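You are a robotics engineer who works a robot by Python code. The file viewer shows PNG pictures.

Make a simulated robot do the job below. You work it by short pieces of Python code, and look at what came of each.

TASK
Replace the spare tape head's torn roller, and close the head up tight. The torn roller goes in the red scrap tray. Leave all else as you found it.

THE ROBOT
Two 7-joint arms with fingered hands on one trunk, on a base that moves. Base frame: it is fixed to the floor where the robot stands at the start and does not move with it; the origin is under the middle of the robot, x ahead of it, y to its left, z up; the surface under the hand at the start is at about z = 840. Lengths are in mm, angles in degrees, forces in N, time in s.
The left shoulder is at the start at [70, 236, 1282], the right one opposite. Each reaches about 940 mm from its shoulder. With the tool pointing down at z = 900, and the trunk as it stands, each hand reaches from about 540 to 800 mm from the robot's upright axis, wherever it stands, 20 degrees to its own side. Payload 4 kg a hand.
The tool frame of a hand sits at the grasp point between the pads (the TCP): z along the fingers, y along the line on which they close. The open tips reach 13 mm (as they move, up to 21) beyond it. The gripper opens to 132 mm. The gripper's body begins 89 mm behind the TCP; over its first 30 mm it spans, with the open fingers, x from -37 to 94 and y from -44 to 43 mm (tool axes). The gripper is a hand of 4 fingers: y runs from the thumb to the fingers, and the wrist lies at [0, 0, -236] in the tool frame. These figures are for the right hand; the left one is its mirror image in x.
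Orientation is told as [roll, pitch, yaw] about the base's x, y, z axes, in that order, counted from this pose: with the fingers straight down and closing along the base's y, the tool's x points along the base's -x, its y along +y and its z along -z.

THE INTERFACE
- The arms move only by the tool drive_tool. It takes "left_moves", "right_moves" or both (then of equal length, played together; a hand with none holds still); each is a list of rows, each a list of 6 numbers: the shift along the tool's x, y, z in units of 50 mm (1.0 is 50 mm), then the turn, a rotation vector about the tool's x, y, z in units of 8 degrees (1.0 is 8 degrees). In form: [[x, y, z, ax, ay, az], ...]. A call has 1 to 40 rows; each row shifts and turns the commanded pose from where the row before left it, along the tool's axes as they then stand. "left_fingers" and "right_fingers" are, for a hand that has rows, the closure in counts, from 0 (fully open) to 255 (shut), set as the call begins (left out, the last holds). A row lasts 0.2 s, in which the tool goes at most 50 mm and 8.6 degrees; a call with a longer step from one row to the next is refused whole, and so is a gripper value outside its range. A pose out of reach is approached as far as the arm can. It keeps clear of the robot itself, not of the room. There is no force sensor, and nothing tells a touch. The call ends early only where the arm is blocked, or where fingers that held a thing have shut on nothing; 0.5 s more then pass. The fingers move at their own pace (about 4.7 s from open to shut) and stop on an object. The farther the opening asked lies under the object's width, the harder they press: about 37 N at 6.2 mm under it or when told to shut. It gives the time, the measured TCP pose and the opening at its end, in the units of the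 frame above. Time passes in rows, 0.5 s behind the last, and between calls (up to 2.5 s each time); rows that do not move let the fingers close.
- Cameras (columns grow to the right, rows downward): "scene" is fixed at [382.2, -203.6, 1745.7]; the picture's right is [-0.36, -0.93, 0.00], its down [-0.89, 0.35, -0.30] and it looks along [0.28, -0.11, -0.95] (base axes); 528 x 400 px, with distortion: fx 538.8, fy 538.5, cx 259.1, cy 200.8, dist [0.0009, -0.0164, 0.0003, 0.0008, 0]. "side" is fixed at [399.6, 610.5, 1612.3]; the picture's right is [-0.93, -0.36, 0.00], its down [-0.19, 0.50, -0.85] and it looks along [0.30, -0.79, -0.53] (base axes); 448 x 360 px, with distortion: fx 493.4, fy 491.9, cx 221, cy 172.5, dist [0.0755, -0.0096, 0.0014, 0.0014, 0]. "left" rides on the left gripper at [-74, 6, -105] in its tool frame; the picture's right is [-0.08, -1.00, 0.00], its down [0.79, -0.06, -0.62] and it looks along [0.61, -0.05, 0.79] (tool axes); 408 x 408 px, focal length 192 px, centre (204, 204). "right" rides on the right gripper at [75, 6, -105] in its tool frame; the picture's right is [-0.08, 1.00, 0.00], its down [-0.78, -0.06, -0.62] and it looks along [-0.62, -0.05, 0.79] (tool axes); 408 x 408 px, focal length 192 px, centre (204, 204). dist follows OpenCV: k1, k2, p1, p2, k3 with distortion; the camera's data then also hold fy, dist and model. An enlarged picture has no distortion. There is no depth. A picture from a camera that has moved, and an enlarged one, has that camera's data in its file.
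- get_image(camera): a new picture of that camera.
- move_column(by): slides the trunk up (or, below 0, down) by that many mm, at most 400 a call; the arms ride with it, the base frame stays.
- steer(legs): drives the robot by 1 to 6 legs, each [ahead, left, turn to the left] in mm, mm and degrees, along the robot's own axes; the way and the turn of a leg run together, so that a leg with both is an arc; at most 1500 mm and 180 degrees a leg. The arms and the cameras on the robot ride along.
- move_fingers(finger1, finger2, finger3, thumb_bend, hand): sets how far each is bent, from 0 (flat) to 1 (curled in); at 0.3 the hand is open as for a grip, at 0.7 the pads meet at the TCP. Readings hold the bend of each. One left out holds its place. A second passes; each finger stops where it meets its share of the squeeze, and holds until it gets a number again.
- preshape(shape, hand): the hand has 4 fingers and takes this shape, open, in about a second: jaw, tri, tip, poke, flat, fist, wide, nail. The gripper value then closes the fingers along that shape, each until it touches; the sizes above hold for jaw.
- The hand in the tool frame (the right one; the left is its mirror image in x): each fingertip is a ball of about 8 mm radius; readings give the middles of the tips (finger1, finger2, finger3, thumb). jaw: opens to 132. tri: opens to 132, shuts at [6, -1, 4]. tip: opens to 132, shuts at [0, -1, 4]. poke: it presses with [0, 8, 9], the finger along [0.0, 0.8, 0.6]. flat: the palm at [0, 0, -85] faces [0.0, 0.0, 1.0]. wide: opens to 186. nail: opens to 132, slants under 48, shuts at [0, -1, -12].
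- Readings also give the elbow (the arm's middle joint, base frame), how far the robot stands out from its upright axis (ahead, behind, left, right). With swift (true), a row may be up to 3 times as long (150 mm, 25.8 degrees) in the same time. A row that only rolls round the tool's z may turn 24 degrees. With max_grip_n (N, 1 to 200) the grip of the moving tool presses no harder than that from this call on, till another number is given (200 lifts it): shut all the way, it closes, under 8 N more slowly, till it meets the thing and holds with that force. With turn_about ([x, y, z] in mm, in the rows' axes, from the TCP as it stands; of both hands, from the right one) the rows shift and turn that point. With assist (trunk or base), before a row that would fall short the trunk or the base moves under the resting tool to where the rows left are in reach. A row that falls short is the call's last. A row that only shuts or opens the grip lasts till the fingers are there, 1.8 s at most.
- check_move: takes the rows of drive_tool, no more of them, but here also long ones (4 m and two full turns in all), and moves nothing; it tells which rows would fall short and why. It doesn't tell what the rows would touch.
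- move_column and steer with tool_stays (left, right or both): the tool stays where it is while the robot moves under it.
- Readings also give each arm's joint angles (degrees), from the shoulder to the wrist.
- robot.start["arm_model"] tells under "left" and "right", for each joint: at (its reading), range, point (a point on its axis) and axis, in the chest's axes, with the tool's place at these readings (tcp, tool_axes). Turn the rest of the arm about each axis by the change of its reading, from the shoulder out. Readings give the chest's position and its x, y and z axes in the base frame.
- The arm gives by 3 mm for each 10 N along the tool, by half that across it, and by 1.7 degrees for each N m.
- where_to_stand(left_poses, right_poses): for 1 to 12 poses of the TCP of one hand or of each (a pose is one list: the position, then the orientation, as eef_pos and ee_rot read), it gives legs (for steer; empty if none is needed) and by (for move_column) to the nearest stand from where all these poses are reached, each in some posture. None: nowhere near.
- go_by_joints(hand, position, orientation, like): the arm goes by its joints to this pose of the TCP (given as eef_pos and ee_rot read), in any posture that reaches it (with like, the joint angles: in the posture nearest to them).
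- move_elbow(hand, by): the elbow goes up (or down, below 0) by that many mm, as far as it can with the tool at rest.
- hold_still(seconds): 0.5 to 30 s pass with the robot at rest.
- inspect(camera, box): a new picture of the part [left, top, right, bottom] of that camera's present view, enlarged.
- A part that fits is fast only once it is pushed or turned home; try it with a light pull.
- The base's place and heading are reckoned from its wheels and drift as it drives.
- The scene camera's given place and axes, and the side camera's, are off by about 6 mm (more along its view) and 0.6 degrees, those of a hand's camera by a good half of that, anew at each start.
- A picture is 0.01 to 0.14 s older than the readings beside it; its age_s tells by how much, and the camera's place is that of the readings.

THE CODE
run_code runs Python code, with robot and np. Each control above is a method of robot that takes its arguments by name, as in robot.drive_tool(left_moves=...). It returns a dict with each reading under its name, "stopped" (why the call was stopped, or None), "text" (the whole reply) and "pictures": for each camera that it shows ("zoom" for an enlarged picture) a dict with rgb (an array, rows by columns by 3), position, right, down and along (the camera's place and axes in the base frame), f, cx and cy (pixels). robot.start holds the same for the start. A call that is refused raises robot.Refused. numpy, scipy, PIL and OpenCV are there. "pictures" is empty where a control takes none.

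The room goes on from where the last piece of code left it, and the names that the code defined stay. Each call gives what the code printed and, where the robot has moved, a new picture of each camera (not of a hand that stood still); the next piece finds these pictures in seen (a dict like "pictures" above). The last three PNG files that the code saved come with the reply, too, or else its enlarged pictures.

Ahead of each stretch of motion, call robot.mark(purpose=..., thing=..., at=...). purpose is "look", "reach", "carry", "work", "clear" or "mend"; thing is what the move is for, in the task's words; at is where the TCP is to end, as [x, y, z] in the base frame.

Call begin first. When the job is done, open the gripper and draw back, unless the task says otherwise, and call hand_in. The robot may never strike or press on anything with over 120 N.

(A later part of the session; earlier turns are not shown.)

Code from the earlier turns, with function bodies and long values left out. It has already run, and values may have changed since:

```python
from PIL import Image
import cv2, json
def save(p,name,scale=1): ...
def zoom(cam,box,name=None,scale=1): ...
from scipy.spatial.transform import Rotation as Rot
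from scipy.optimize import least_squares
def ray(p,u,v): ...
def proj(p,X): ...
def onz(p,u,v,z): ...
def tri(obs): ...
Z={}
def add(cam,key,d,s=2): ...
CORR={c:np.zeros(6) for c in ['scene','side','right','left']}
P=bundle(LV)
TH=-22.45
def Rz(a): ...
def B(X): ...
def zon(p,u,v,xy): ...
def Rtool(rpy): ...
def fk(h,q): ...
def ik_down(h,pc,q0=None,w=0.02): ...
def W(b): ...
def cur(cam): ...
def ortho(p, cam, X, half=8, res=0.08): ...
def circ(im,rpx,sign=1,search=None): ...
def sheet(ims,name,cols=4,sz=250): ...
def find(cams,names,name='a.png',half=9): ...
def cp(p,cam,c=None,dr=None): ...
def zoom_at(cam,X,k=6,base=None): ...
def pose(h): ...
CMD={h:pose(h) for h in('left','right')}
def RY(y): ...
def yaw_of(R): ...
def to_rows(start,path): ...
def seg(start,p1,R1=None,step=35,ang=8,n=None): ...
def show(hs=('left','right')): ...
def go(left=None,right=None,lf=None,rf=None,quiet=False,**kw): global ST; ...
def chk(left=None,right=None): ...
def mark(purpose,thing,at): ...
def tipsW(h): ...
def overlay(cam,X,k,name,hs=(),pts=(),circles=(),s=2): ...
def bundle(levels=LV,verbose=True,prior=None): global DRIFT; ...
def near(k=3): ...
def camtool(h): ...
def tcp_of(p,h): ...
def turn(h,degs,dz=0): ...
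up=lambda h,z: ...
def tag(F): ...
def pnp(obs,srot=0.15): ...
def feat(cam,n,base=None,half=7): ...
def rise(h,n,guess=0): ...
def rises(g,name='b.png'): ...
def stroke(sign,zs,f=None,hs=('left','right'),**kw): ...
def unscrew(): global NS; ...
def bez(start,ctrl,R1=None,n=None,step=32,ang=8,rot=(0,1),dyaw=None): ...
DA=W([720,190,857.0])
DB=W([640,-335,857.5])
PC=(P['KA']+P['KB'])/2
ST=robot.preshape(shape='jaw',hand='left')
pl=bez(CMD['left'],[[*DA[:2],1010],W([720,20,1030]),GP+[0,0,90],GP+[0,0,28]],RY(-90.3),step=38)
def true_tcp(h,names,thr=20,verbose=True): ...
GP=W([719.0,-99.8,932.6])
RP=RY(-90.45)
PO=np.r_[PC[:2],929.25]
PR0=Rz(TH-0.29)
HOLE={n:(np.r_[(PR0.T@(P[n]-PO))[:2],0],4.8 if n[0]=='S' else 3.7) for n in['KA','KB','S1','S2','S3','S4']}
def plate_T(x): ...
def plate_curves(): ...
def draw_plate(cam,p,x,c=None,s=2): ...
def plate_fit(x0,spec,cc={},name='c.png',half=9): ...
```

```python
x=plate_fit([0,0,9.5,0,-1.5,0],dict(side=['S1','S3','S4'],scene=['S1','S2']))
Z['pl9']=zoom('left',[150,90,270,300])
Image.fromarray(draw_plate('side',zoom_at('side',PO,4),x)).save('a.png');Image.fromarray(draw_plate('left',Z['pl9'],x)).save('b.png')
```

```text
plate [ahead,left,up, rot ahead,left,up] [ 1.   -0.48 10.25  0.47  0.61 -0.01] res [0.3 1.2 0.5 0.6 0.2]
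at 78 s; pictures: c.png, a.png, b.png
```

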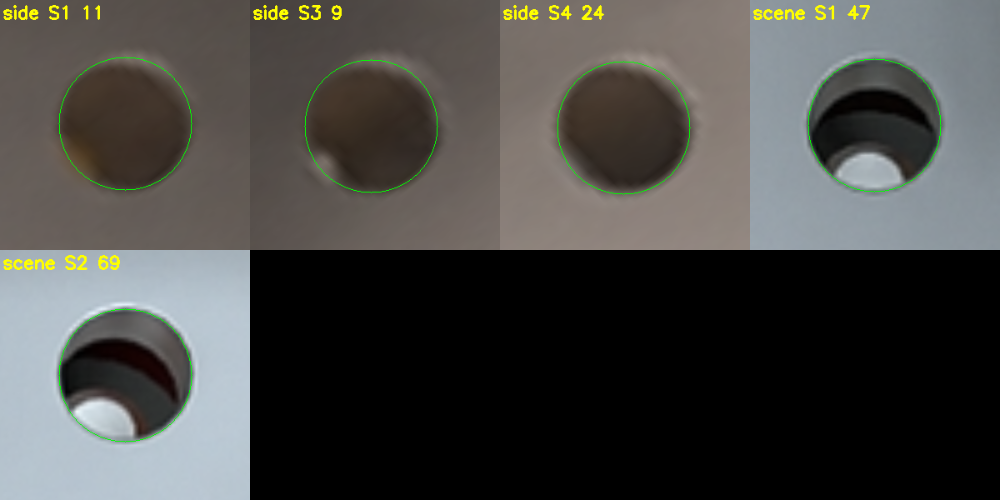

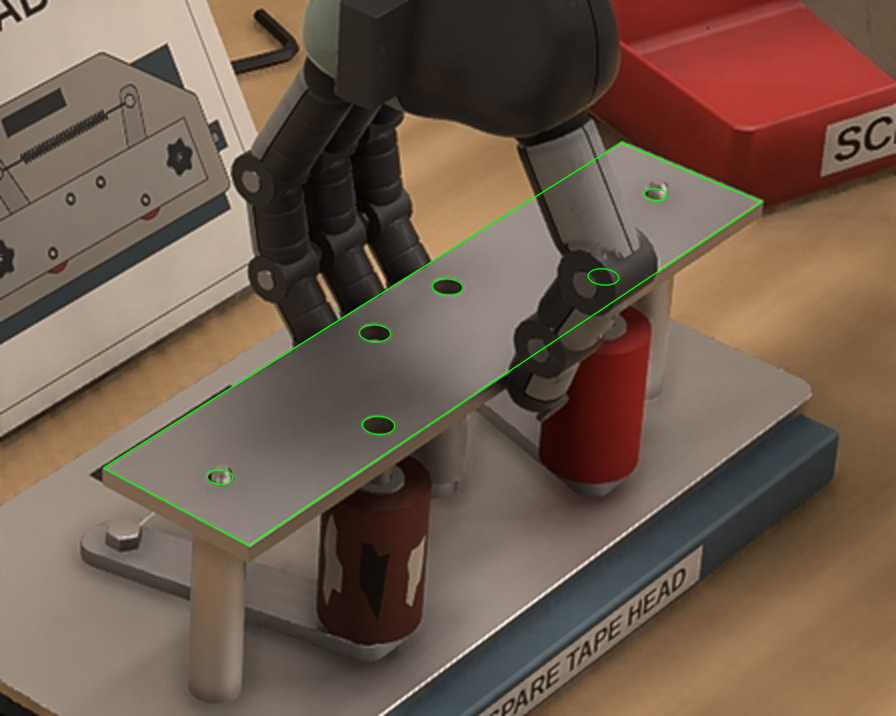

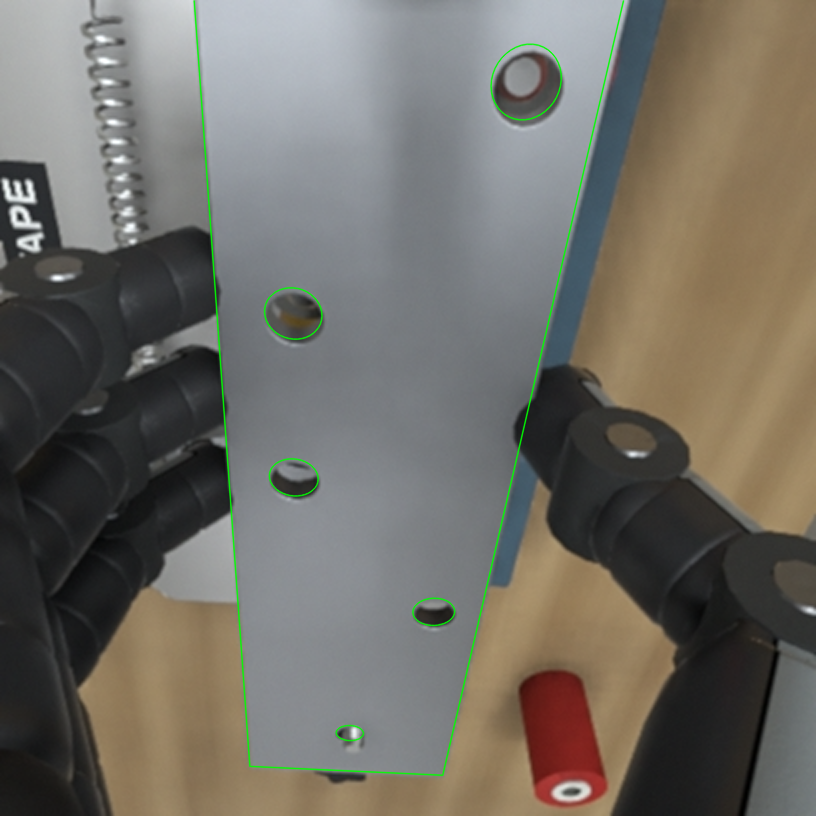

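```python
ASIDE=W([720,335,975])
pl=seg(CMD['left'],GP+W([-.6,0,27]),n=3);pl+=bez(pl[-1],[GP+[0,0,55],W([720,100,985]),ASIDE],n=15)
S1H=np.r_[(P['S1']+W([.6,.9,0]))[:2],962]
pr=[CMD['right']]*3+bez(CMD['right'],[[*DB[:2],1020],W([690,-120,1030]),S1H+[0,0,50],S1H],RY(90),n=17,dyaw=-120)
print([B(p).round(0).tolist() for p,_ in pr]);chk(pl+[pl[-1]]*2,pr)
mark('carry','cover plate of the tape head',ASIDE)
go(left=pl,right=pr,rf=155)
tt=true_tcp('right',['S1','S2','S3','S4','KA'])
p=zoom('left',[150,90,270,300]);save(p,'a.png',2);overlay('right',P['S1'],2,'b.png');overlay('scene',P['S1'],4,'c.png');
```

```text
[[640.0, -335.0, 882.0], [640.0, -335.0, 882.0], [640.0, -335.0, 882.0], [640.0, -334.0, 894.0], [641.0, -329.0, 918.0], [644.0, -318.0, 939.0], [647.0, -303.0, 957.0], [651.0, -285.0, 972.0], [656.0, -264.0, 984.0], [661.0, -243.0, 993.0], [666.0, -220.0, 1000.0], [671.0, -197.0, 1005.0], [676.0, -174.0, 1009.0], [680.0, -151.0, 1010.0], [685.0, -127.0, 1010.0], [690.0, -104.0, 1008.0], [694.0, -81.0, 1002.0], [698.0, -60.0, 992.0], [701.0, -45.0, 974.0], [701.0, -43.0, 962.0]]
every row is in reach
left fingertips at the last pose, as now bent (base frame): [[815.0, 1.0, 968.0], [824.0, 22.0, 968.0], [833.0, 43.0, 968.0], [761.0, 49.0, 970.0]]
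right fingertips at the last pose, as now bent (base frame): [[528.0, -290.0, 974.0], [603.0, -296.0, 957.0], [547.0, -248.0, 972.0], [662.0, -320.0, 959.0]]
t 83.6 stopped None
left B [722.44 335.73 972.9 ] rp [0.0, -0.1] yaw -90.4 err [ 2.44  0.73 -2.1 ] 0.0 gap 49.8 
   tips [[-23.1, 32.9, 5.5], [0.5, 33.8, 5.5], [23.5, 33.1, 5.2], [0.4, -35.2, 3.0]] q [112.2, 45.2, -125.1, 87.9, -71.4, 16.0, 130.1]
right B [700.94 -43.52 963.8 ] rp [-0.3, 0.2] yaw 90.1 err [-0.11 -0.23  1.8 ] 0.1 gap 51.6 
   tips [[23.1, 102.1, -11.5], [-0.6, 32.8, 5.3], [-23.1, 100.7, -10.9], [-0.3, -35.3, 2.9]] q [103.7, 10.1, -111.6, 85.0, -72.0, 14.6, -15.3]
right [('S1', [7.0, -5.3], 13), ('S3', [1.4, 0.4], 59), ('S4', [1.4, 0.1], 96), ('KA', [1.2, 1.5], 20)] 
  true [699.78 -43.25 962.01] true-cmd [-1.27  0.04  0.01] yaw 90.08
at 84 s; pictures: scene, right, left, side, a.png, b.png, c.png
```

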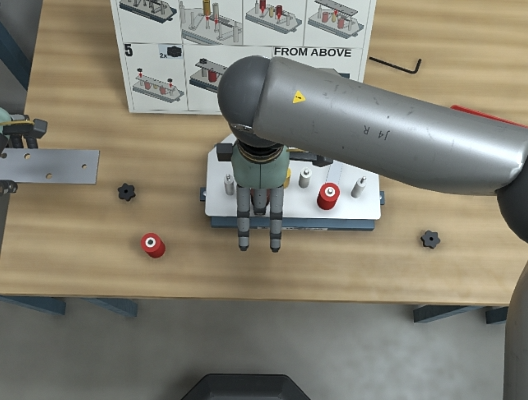

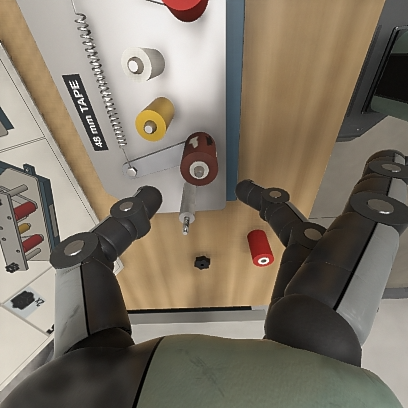

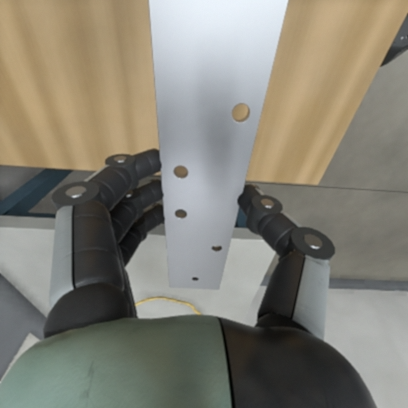

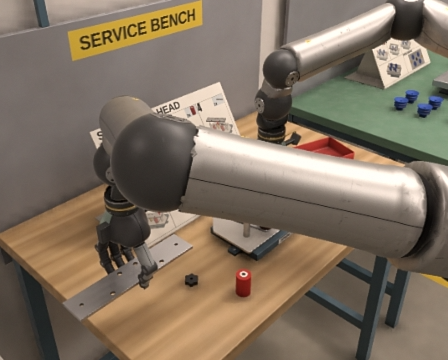

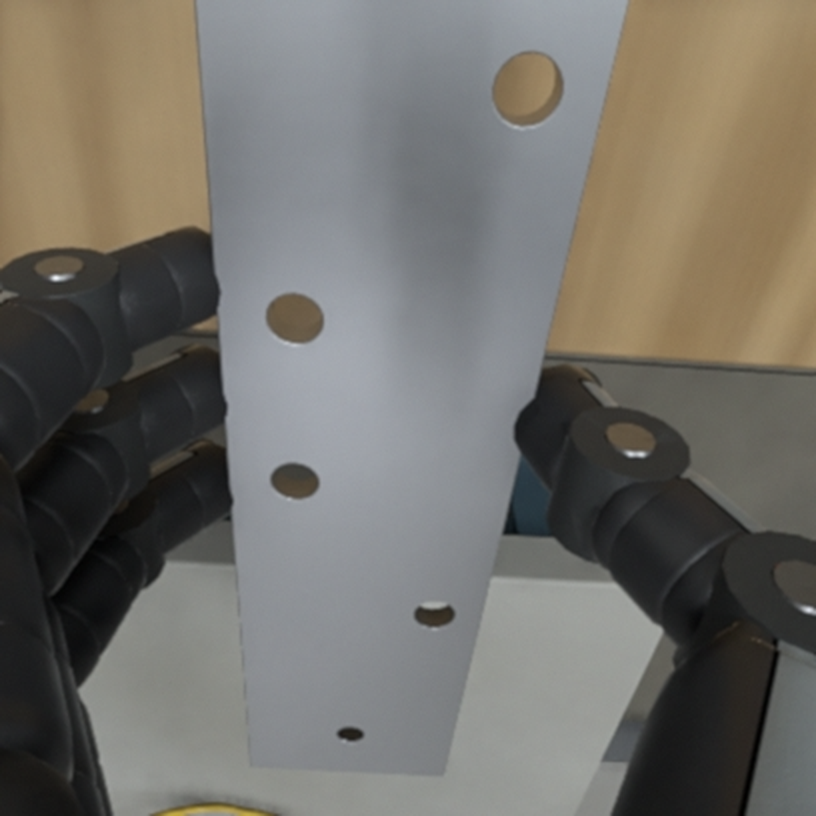

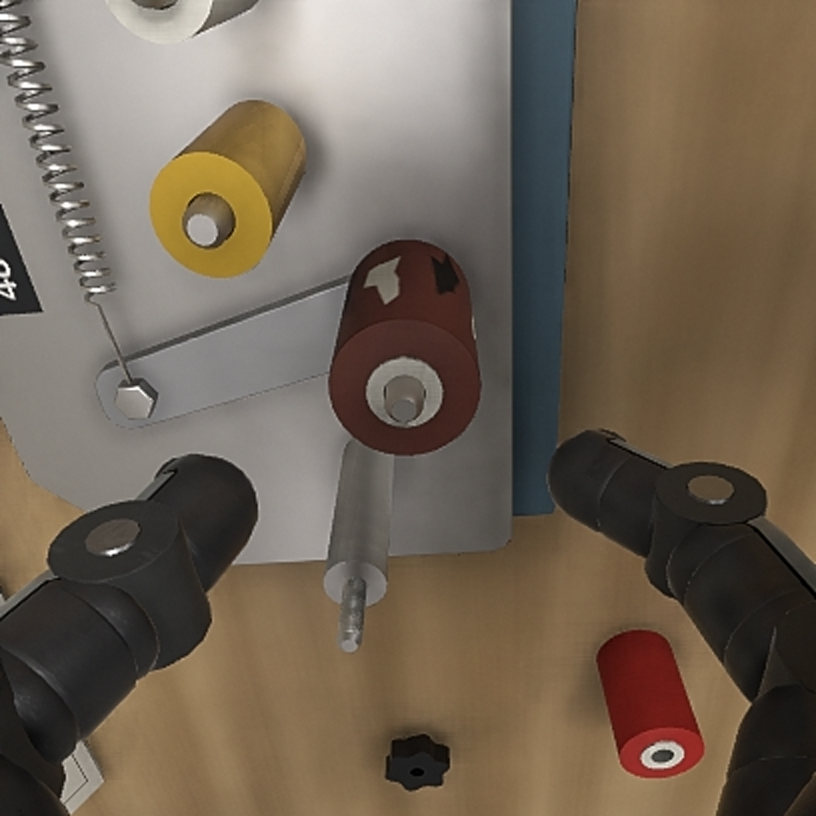

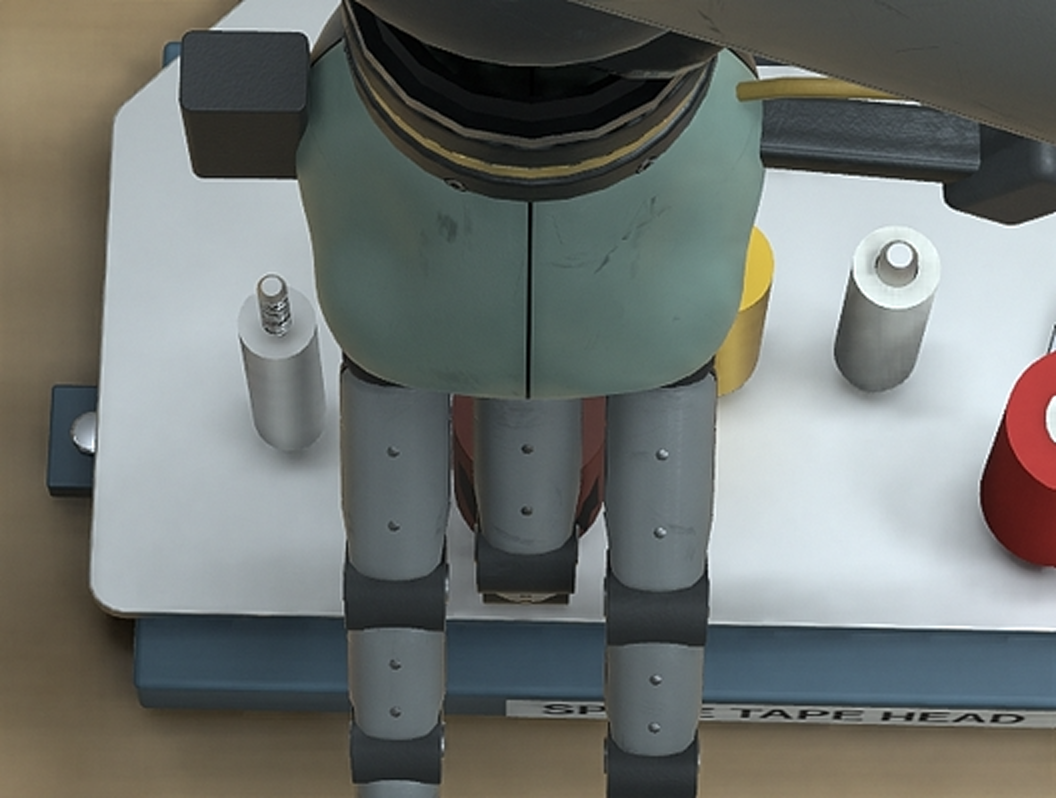

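```python
G1=W([700.8,-44.1,917.5])
mark('reach','torn roller',G1)
go(right=seg(CMD['right'],G1,n=4))
go(right=[CMD['right']],rf=210,max_grip_n=18)
tt=true_tcp('right',['S3','S4','KA'],thr=15)
overlay('right',G1,3,'a.png')
assert 26<ST['right_finger_gap']<36
mark('carry','torn roller',W([790,-430,889]))
go(right=seg(CMD['right'],G1+[0,0,85],n=9))
tt=true_tcp('right',['S1','S2','S3','S4'],thr=20)
overlay('right',G1+[0,0,65],3,'b.png');overlay('scene',G1+[0,0,60],4,'c.png');
```

```text
t 84.9 stopped None
right B [700.67 -43.64 918.6 ] rp [-0.3, 0.2] yaw 89.9 err [-0.13  0.46  1.1 ] -0.1 gap 51.6 
   tips [[23.1, 102.1, -11.5], [-0.6, 32.8, 5.3], [-23.1, 100.7, -10.9], [-0.3, -35.3, 2.9]] q [99.2, 9.3, -113.6, 83.1, -69.1, 11.2, -15.9]
t 86.4 stopped None
right B [700.35 -43.66 918.4 ] rp [-0.2, 0.2] yaw 90.0 err [-0.45  0.44  0.9 ] 0.0 gap 29.4 
   tips [[22.9, 91.5, -3.0], [0.3, 19.9, 3.7], [-22.9, 90.4, -2.0], [-0.6, -23.3, 2.8]] q [99.2, 9.4, -113.6, 83.1, -69.1, 11.2, -15.9]
right [('S3', [1.6, 0.4], 32), ('S4', [1.6, -0.1], 65), ('KA', [0.3, -3.1], 6)] 
  true [699.87 -43.82 916.16] true-cmd [-0.93  0.28 -1.34] yaw 90.11
t 88.7 stopped None
right B [ 701.37  -43.78 1001.4 ] rp [-0.3, 0.2] yaw 90.1 err [ 0.57  0.32 -1.1 ] 0.1 gap 28.9 
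   tips [[22.6, 80.3, 5.0], [-0.2, 20.9, 5.3], [-23.5, 79.7, 4.0], [-0.6, -23.3, 2.8]] q [109.9, 9.9, -113.5, 86.6, -71.2, 20.3, -13.8]
right [('S1', [7.0, 4.2], 22), ('S2', [2.2, 5.5], 25), ('S3', [0.4, -0.5], 76), ('S4', [0.4, -0.8], 105)] 
  true [ 691.9   -41.62 1005.19] true-cmd [-8.9   2.48  2.69] yaw 92.34
at 89 s; pictures: scene, right, side, a.png, b.png, c.png
```

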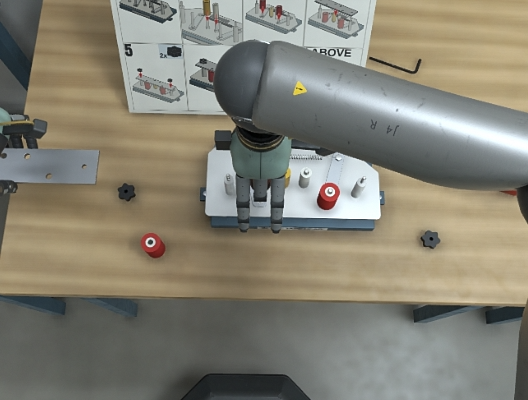

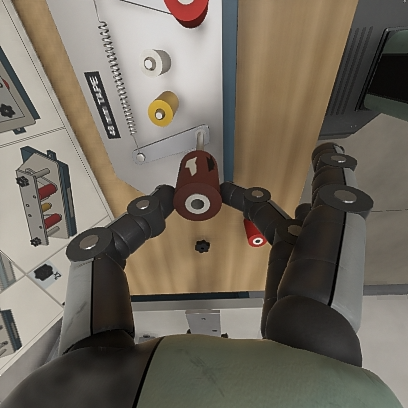

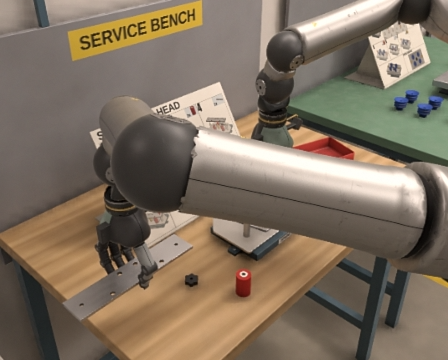

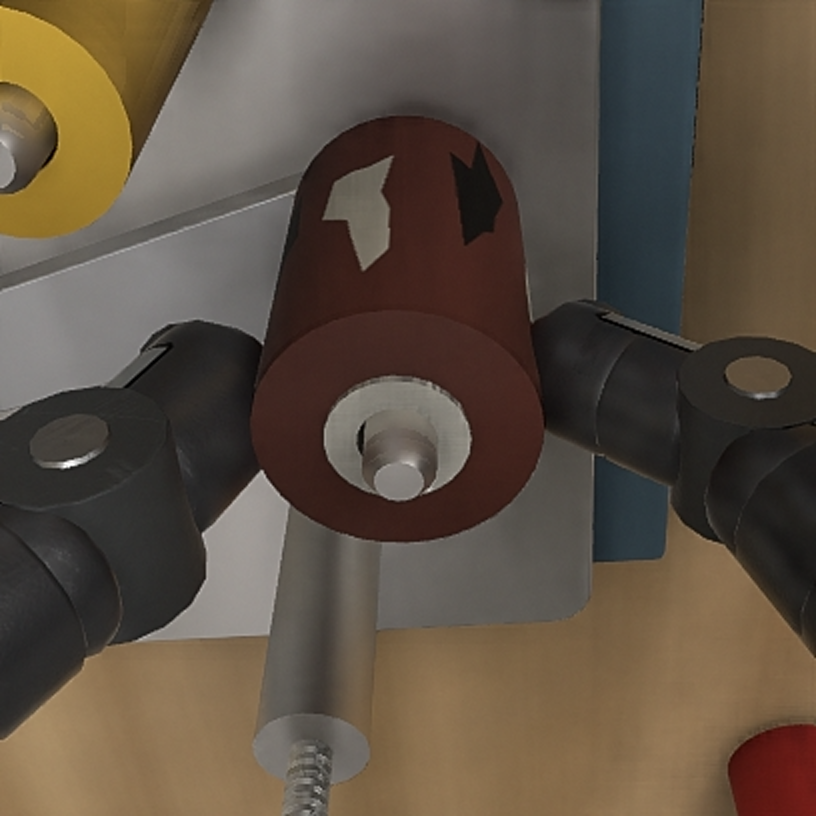

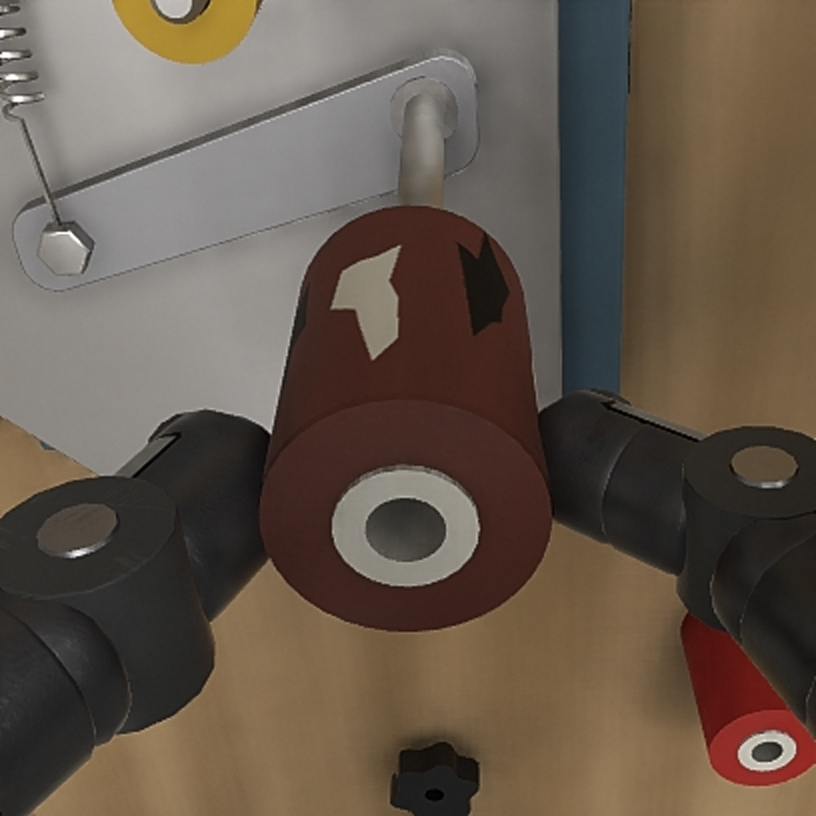

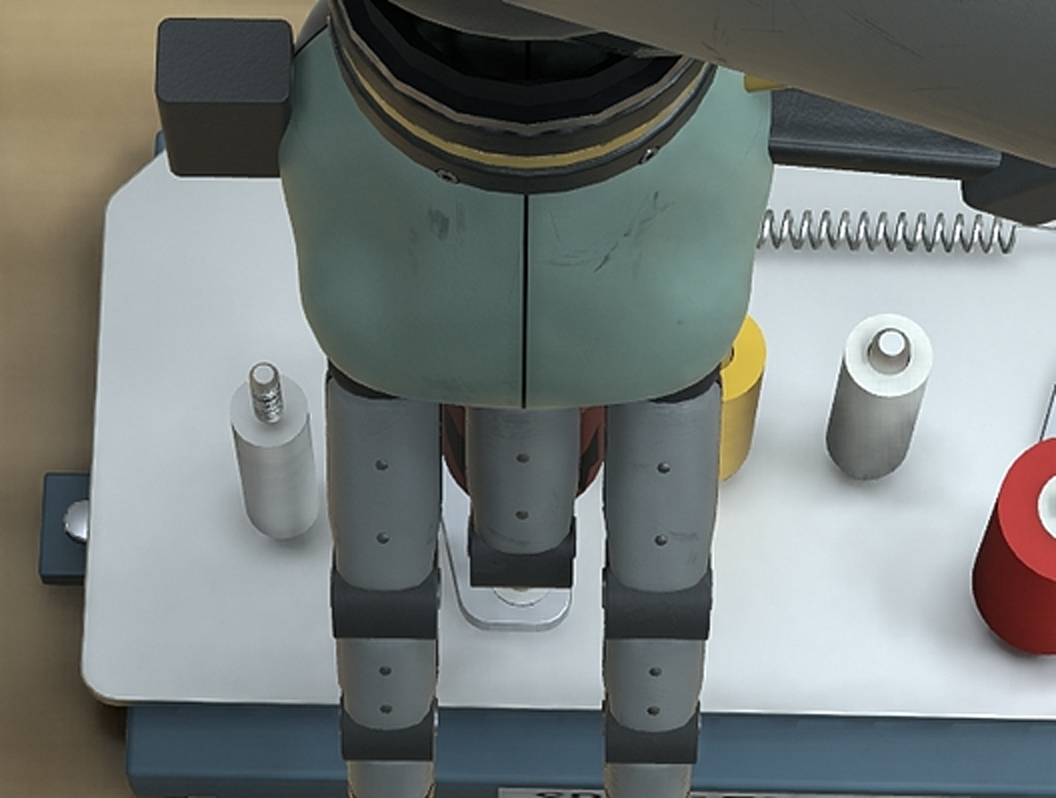

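```python
RBOX=[150,135,250,235];Z['ref']=zoom('right',RBOX)
rT=cp(dict(Z['rT'],old=True),'right');cs=[onz(rT,u/2,v/2,877.6) for u,v in [(112,135),(592,366),(484,553),(52,378)]]
print([B(c) for c in cs]);m=(cs[0]+cs[1])/2;nrm=np.mean(cs,0)-m;nrm/=np.linalg.norm(nrm);e=(cs[1]-cs[0])/np.linalg.norm(cs[1]-cs[0])
DT=m+50*nrm+15*e;DT[2]=889;print(B(DT))
pr=bez(CMD['right'],[W([740,-250,1010]),[*DT[:2],1030],[*DT[:2],980],DT+[0,0,8]],RY(74),step=40);pr+=seg(pr[-1],DT,n=2)
print([B(p).round(0).tolist() for p,_ in pr]);r=robot.check_move(right_moves=to_rows(CMD['right'],pr));print(r['text'])
assert 'every row is in reach' in r['text']
mark('carry','torn roller',DT)
go(right=pr)
save(zoom('right',RBOX),'a.png',2);overlay('side',DT,5,'b.png');
```

```text
[array([ 725.99, -501.81,  877.6 ]), array([ 770.78, -350.83,  877.6 ]), array([ 883.14, -383.73,  877.6 ]), array([ 836.13, -538.03,  877.6 ])]
[ 800.4  -426.77  889.  ]
[[705.0, -63.0, 1003.0], [712.0, -101.0, 1005.0], [721.0, -140.0, 1007.0], [730.0, -178.0, 1008.0], [739.0, -215.0, 1010.0], [749.0, -253.0, 1010.0], [760.0, -291.0, 1010.0], [770.0, -328.0, 1007.0], [781.0, -365.0, 1001.0], [792.0, -400.0, 986.0], [799.0, -421.0, 955.0], [800.0, -427.0, 917.0], [800.0, -427.0, 897.0], [800.0, -427.0, 893.0], [800.0, -427.0, 889.0]]
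every row is in reach
right fingertips at the last pose, as now bent (base frame): [[499.0, -668.0, 885.0], [560.0, -687.0, 884.0], [529.0, -633.0, 885.0], [594.0, -714.0, 886.0]]
t 92.6 stopped None
right B [ 799.27 -428.66  890.2 ] rp [0.0, 0.0] yaw 73.9 err [-1.13 -1.89  1.2 ] -0.1 gap 28.9 
   tips [[22.6, 80.3, 5.0], [0.1, 19.4, 4.1], [-23.5, 79.7, 4.0], [-0.6, -23.3, 2.8]] q [96.1, 33.7, -126.9, 51.7, -65.3, 24.1, -52.1]
at 93 s; pictures: scene, right, side, a.png, b.png
```

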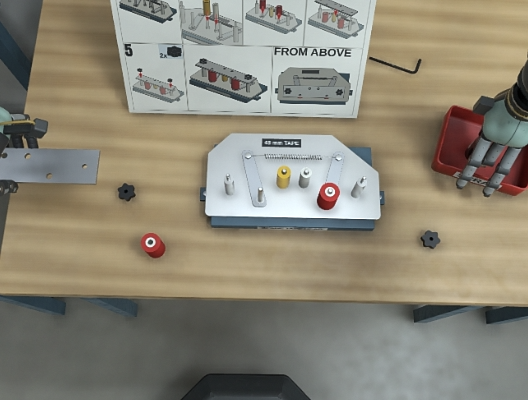

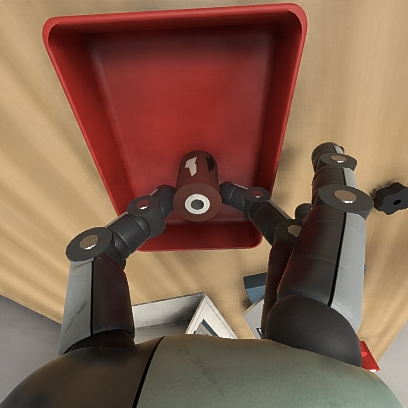

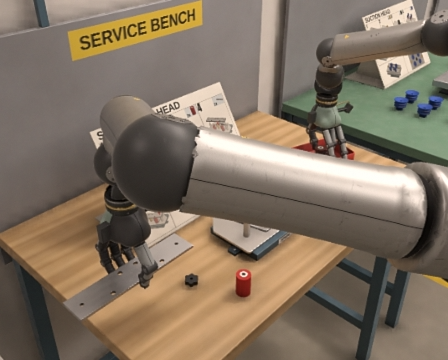

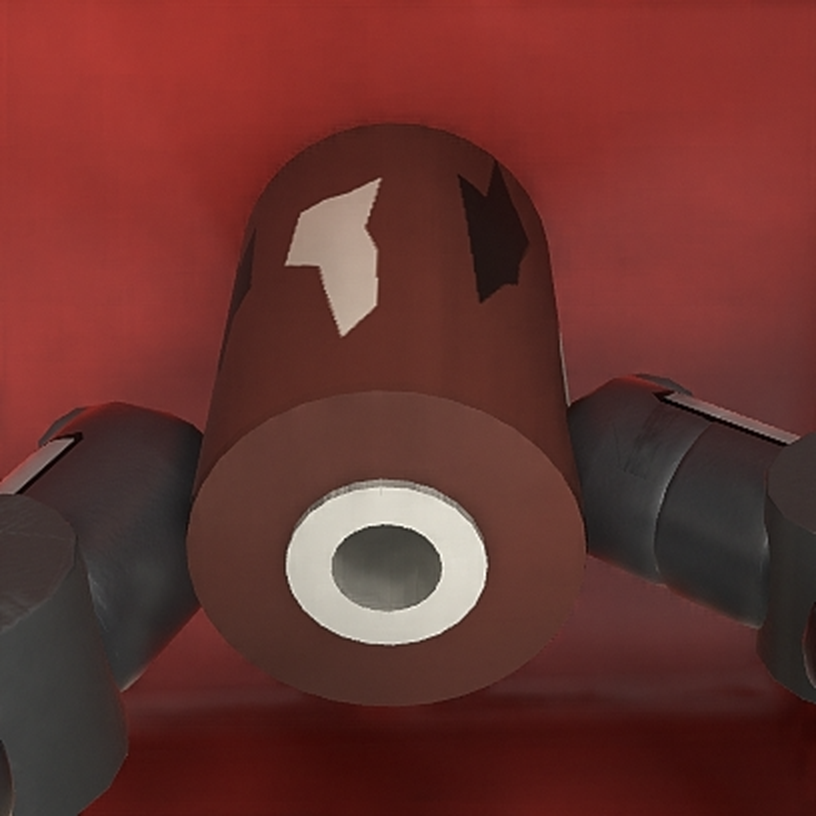

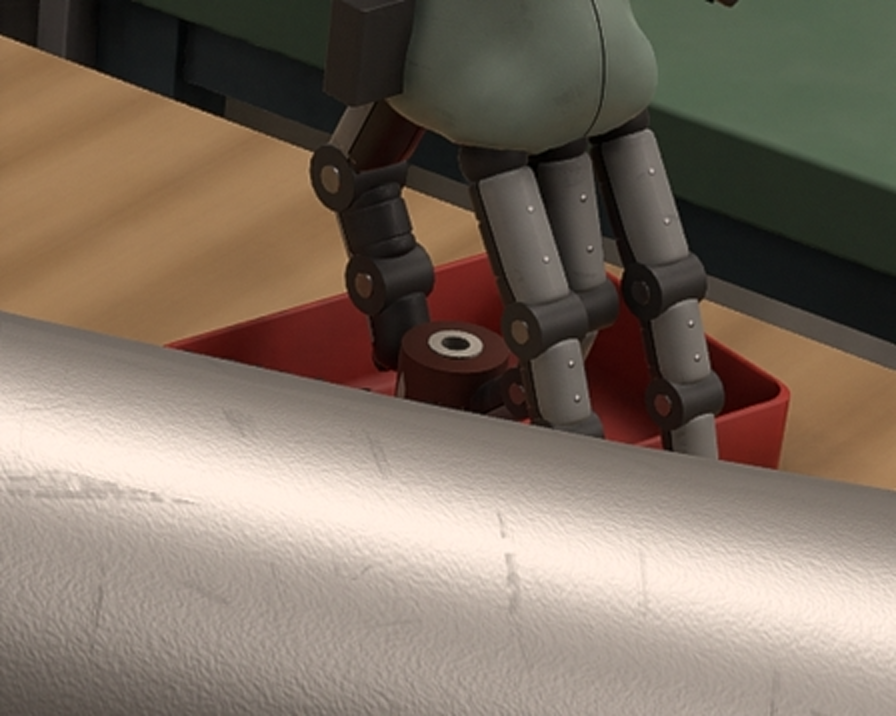

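```python
GN=np.r_[(P['N']+W([.3,.1,0]))[:2],885.3]
p1=[CMD['right']]+seg(CMD['right'],DT+[0,0,35],n=3)
p2=bez(p1[-1],[[*DT[:2],1010],W([690,-250,1010]),GN+[0,0,130],GN+[0,0,40]],RY(90),step=44)
print([B(p).round(0).tolist() for p,_ in p2]);r=robot.check_move(right_moves=to_rows(CMD['right'],p1+p2+[(GN,RY(90))]));print(r['text'])
assert 'every row is in reach' in r['text']
mark('clear','torn roller',DT+[0,0,35]);go(right=p1,rf=158)
mark('reach','new roller',GN);go(right=p2)
f=feat('right','N');print(B(f[1]),f[2]);t,R=tcp_of(f[0][1],'right');print('read',B(t),'true~',B(t-f[1]),'N',B(P['N']))
overlay('right',P['N'],3,'a.png',[],[P['N']]);overlay('side',P['N']+[0,0,20],5,'b.png',['right'],[P['N']]);overlay('scene',P['N'],4,'c.png',['right'],[P['N']]);
```

```text
[[798.0, -422.0, 945.0], [783.0, -393.0, 971.0], [766.0, -356.0, 984.0], [749.0, -317.0, 992.0], [734.0, -277.0, 997.0], [720.0, -237.0, 999.0], [706.0, -196.0, 1001.0], [693.0, -155.0, 1001.0], [680.0, -114.0, 999.0], [669.0, -73.0, 997.0], [658.0, -32.0, 993.0], [647.0, 9.0, 988.0], [637.0, 50.0, 980.0], [628.0, 90.0, 967.0], [621.0, 126.0, 945.0], [619.0, 133.0, 925.0]]
every row is in reach
right fingertips at the last pose, as now bent (base frame): [[540.0, -104.0, 882.0], [605.0, -106.0, 882.0], [559.0, -62.0, 882.0], [644.0, -122.0, 883.0]]
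t 94.9 stopped None
right B [ 800.01 -427.06  921.8 ] rp [0.1, -0.1] yaw 73.9 err [-0.38 -0.29 -2.2 ] -0.1 gap 50.6 
   tips [[22.6, 96.7, -7.1], [0.0, 33.0, 5.4], [-23.3, 102.8, -12.0], [-0.1, -35.1, 2.8]] q [99.9, 34.6, -126.5, 53.9, -68.7, 24.3, -52.5]
t 99.2 stopped None
right B [617.32 133.99 925.2 ] rp [-0.1, 0.2] yaw 90.1 err [-2.04  0.53 -0.1 ] 0.1 gap 50.6 
   tips [[23.6, 98.3, -8.6], [0.0, 33.0, 5.4], [-23.3, 102.8, -12.0], [-0.1, -35.1, 2.8]] q [100.8, -15.5, -112.6, 74.8, -67.9, 16.2, 1.5]
[1.33 0.07 0.  ] 71.041885
read [617.95 134.33 923.74] true~ [616.62 134.26 923.74] N [619.05 133.36 889.95]
at 99 s; pictures: scene, right, side, a.png, b.png, c.png
```

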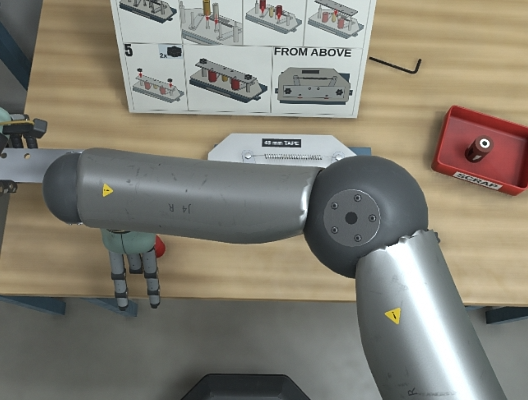

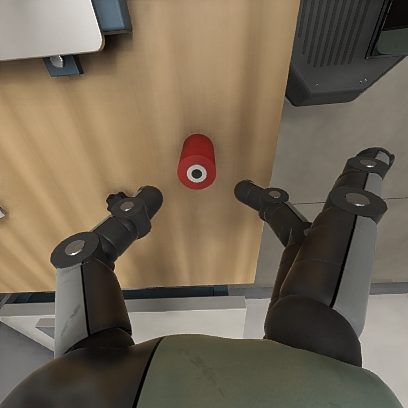

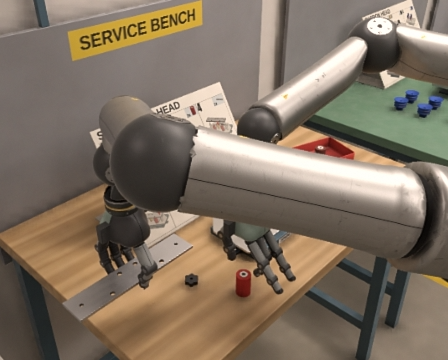

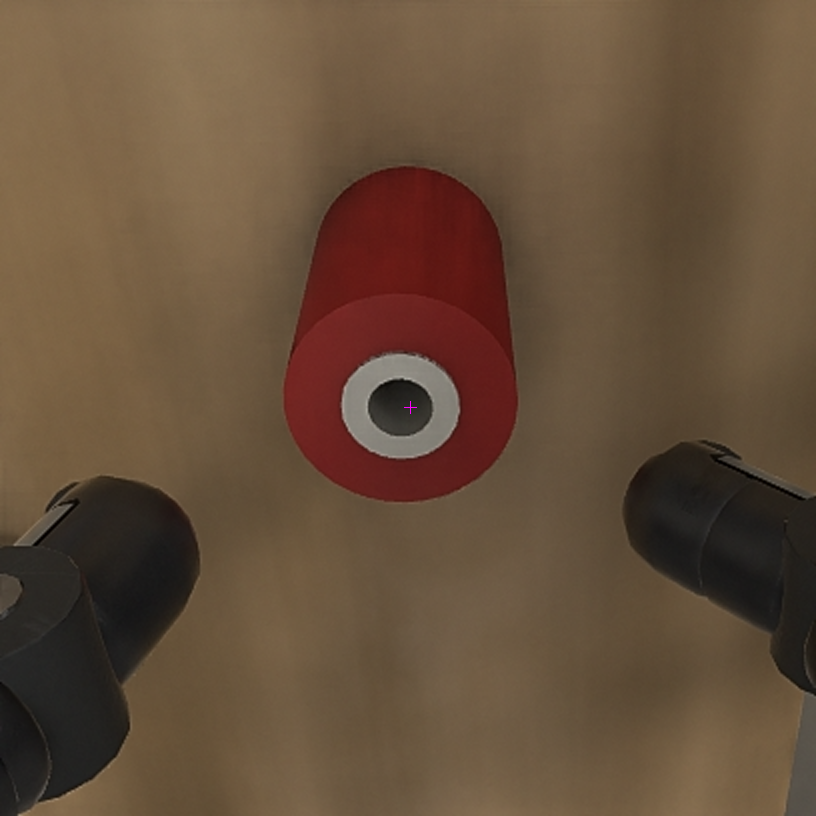

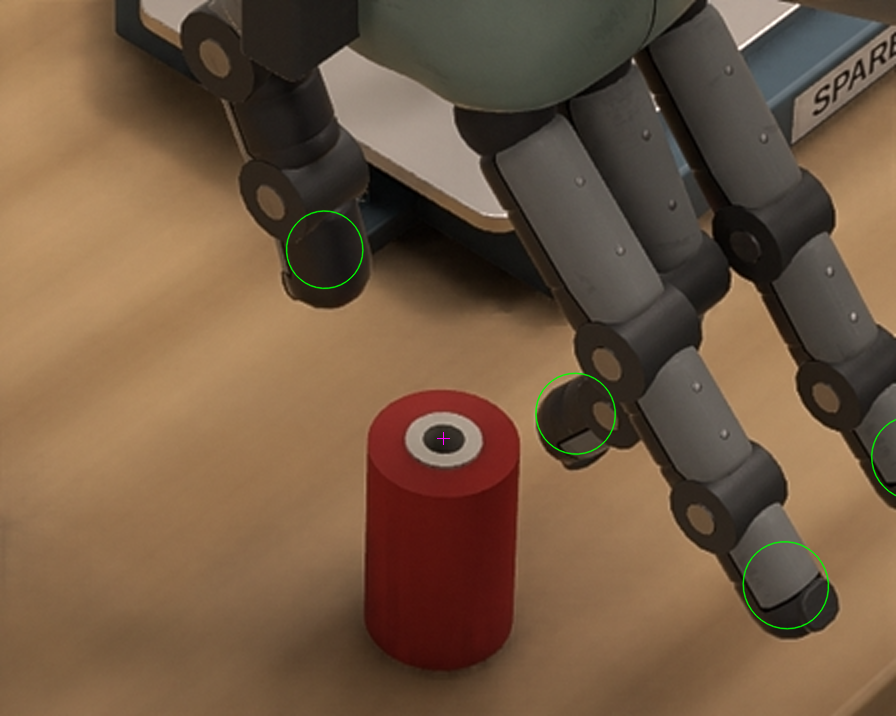

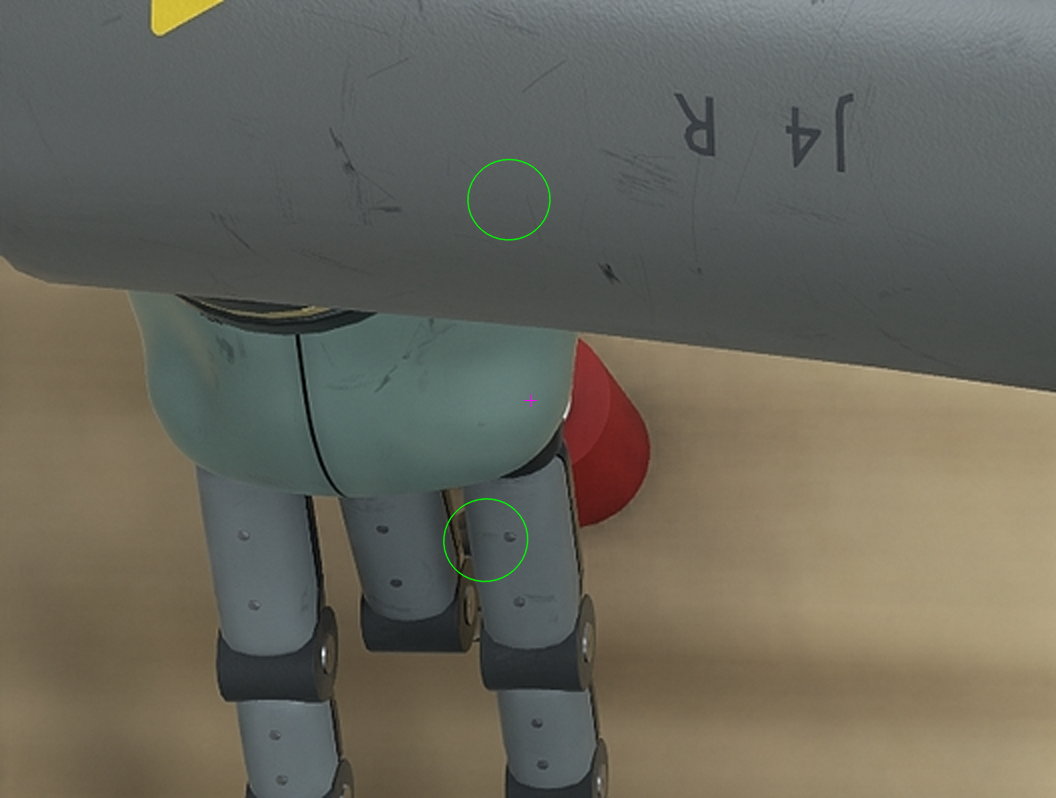

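```python
GN=GN+W([1.7,-.5,0])
go(right=seg(CMD['right'],GN,n=4))
# roller pose in the tool frame, from the hand camera alone
def toolcam(p,h):
    q=cp(p,h);t,R=tcp_of(p,h);q['position']=R.T@(q['position']-t)
    for k in('right','down','along'): q[k]=R.T@q[k]
    return q
def roller_pts(x,cam):
    # x: top centre (3), tilt about x, y ; tool frame, z down
    R=Rot.from_rotvec(np.radians([x[3],x[4],0])).as_matrix();c=R.T@(cam-x[:3]);a0=np.arctan2(c[1],c[0]);da=np.arccos(RR/np.hypot(*c[:2]))
    out=[]
    def arc(r,z,a,b,n):
        t=np.linspace(a,b,n);X=np.c_[r*np.cos(t),r*np.sin(t),z+0*t];out.append((X,X+.1*np.c_[-np.sin(t),np.cos(t),0*t]))
    arc(4.4,0,0,6.2,30);arc(8.1,0,a0+1.4,a0+4.9,25);arc(RR,1,a0+1.9,a0+4.4,25);arc(RR,RL,a0-da,a0+da,40)
    for s in(1,-1):
        z=np.linspace(22,RL-1,12);X=np.c_[RR*np.cos(a0+s*da)+0*z,RR*np.sin(a0+s*da)+0*z,z];out.append((X,X+[0,0,.1]))
    return [np.vstack([o[i] for o in out])@R.T+x[:3] for i in(0,1)]
RR=16.1;RL=49.3
def edge_fit(p,q,model,x0,prior,wins=(14,6,3,3)):
    im=cv2.GaussianBlur(np.asarray(p['rgb']).astype('f4'),(0,0),.8);x=np.array(x0,float)
    for w in wins:
        X,X2=model(x);uv=proj(q,X);t=proj(q,X2)-uv;t/=np.linalg.norm(t,axis=1)[:,None];nr=np.c_[-t[:,1],t[:,0]]
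        s=np.arange(-w,w+.01,.25);S=uv[:,None]+nr[:,None]*s[None,:,None]-.5
        pr=cv2.remap(im,S[...,0].astype('f4'),S[...,1].astype('f4'),cv2.INTER_CUBIC,borderMode=cv2.BORDER_REPLICATE)
        g=np.linalg.norm(pr[:,4:]-pr[:,:-4],axis=2);k=g.argmax(1);tg=uv+nr*s[k+2][:,None];ok=g.max(1)>1.5
        r=lambda x:np.r_[(((proj(q,model(x)[0])-tg)*nr).sum(1))[ok]/.4,(x-x0)/prior]
        sol=least_squares(r,x,loss='cauchy' if w<10 else 'soft_l1');x=sol.x
    v=cv2.resize(np.asarray(p['rgb']).astype(np.uint8),None,fx=2,fy=2,interpolation=cv2.INTER_CUBIC)
    for u in proj(q,model(x)[0])*2-.5: cv2.circle(v,(int(round(u[0])),int(round(u[1]))),1,(0,255,0),-1)
    return x,np.median(np.abs(sol.fun))*.4,v
def roller_fit(p,name):
    q=toolcam(p,'right');x,e,v=edge_fit(p,q,lambda x:roller_pts(x,q['position']),np.array([0,-.7,-6,0,0.]),np.array([5,5,5,10,10]))
    Image.fromarray(v).save(name);R=Rot.from_rotvec(np.radians([x[3],x[4],0])).as_matrix()
    print(name,'top',x[:3],'tilt',x[3:],'bottom',x[:3]+R@[0,0,50.3],'err',round(e,2));return x
xr=roller_fit(Z['ref'],'a.png');x0_=roller_fit(zoom('right',RBOX),'b.png')
if abs(x0_[0]-xr[0])<1.2 and abs(x0_[1]-xr[1])<2:
    go(right=[CMD['right']],rf=210,max_grip_n=18);x1_=roller_fit(zoom('right',RBOX),'c.png')
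```

```text
t 100.4 stopped None
right B [621.45 134.19 886.7 ] rp [-0.1, 0.2] yaw 90.1 err [0.4  1.23 1.4 ] 0.1 gap 50.6 
   tips [[23.6, 98.3, -8.6], [0.0, 33.0, 5.4], [-23.3, 102.8, -12.0], [-0.1, -35.1, 2.8]] q [96.5, -16.7, -115.7, 71.8, -65.5, 14.0, 0.3]
a.png top [ 0.71 -0.68 -6.45] tilt [0.25 0.54] bottom [ 1.19 -0.9  43.85] err 0.25
b.png top [ 0.71 -0.34 -6.09] tilt [-0.19  0.63] bottom [ 1.26 -0.18 44.2 ] err 0.3
t 102.1 stopped None
right B [621.57 133.91 886.9 ] rp [-0.1, 0.2] yaw 90.1 err [0.52 0.95 1.6 ] 0.1 gap 28.9 
   tips [[22.6, 90.8, -3.2], [0.2, 20.0, 4.1], [-23.0, 89.5, -1.9], [-0.2, -22.8, 2.7]] q [96.5, -16.6, -115.6, 71.9, -65.5, 13.9, 0.3]
c.png top [ 0.61 -1.   -6.46] tilt [-0.04  0.48] bottom [ 1.03 -0.97 43.84] err 0.33
at 102 s; pictures: scene, right, side, a.png, b.png, c.png
```

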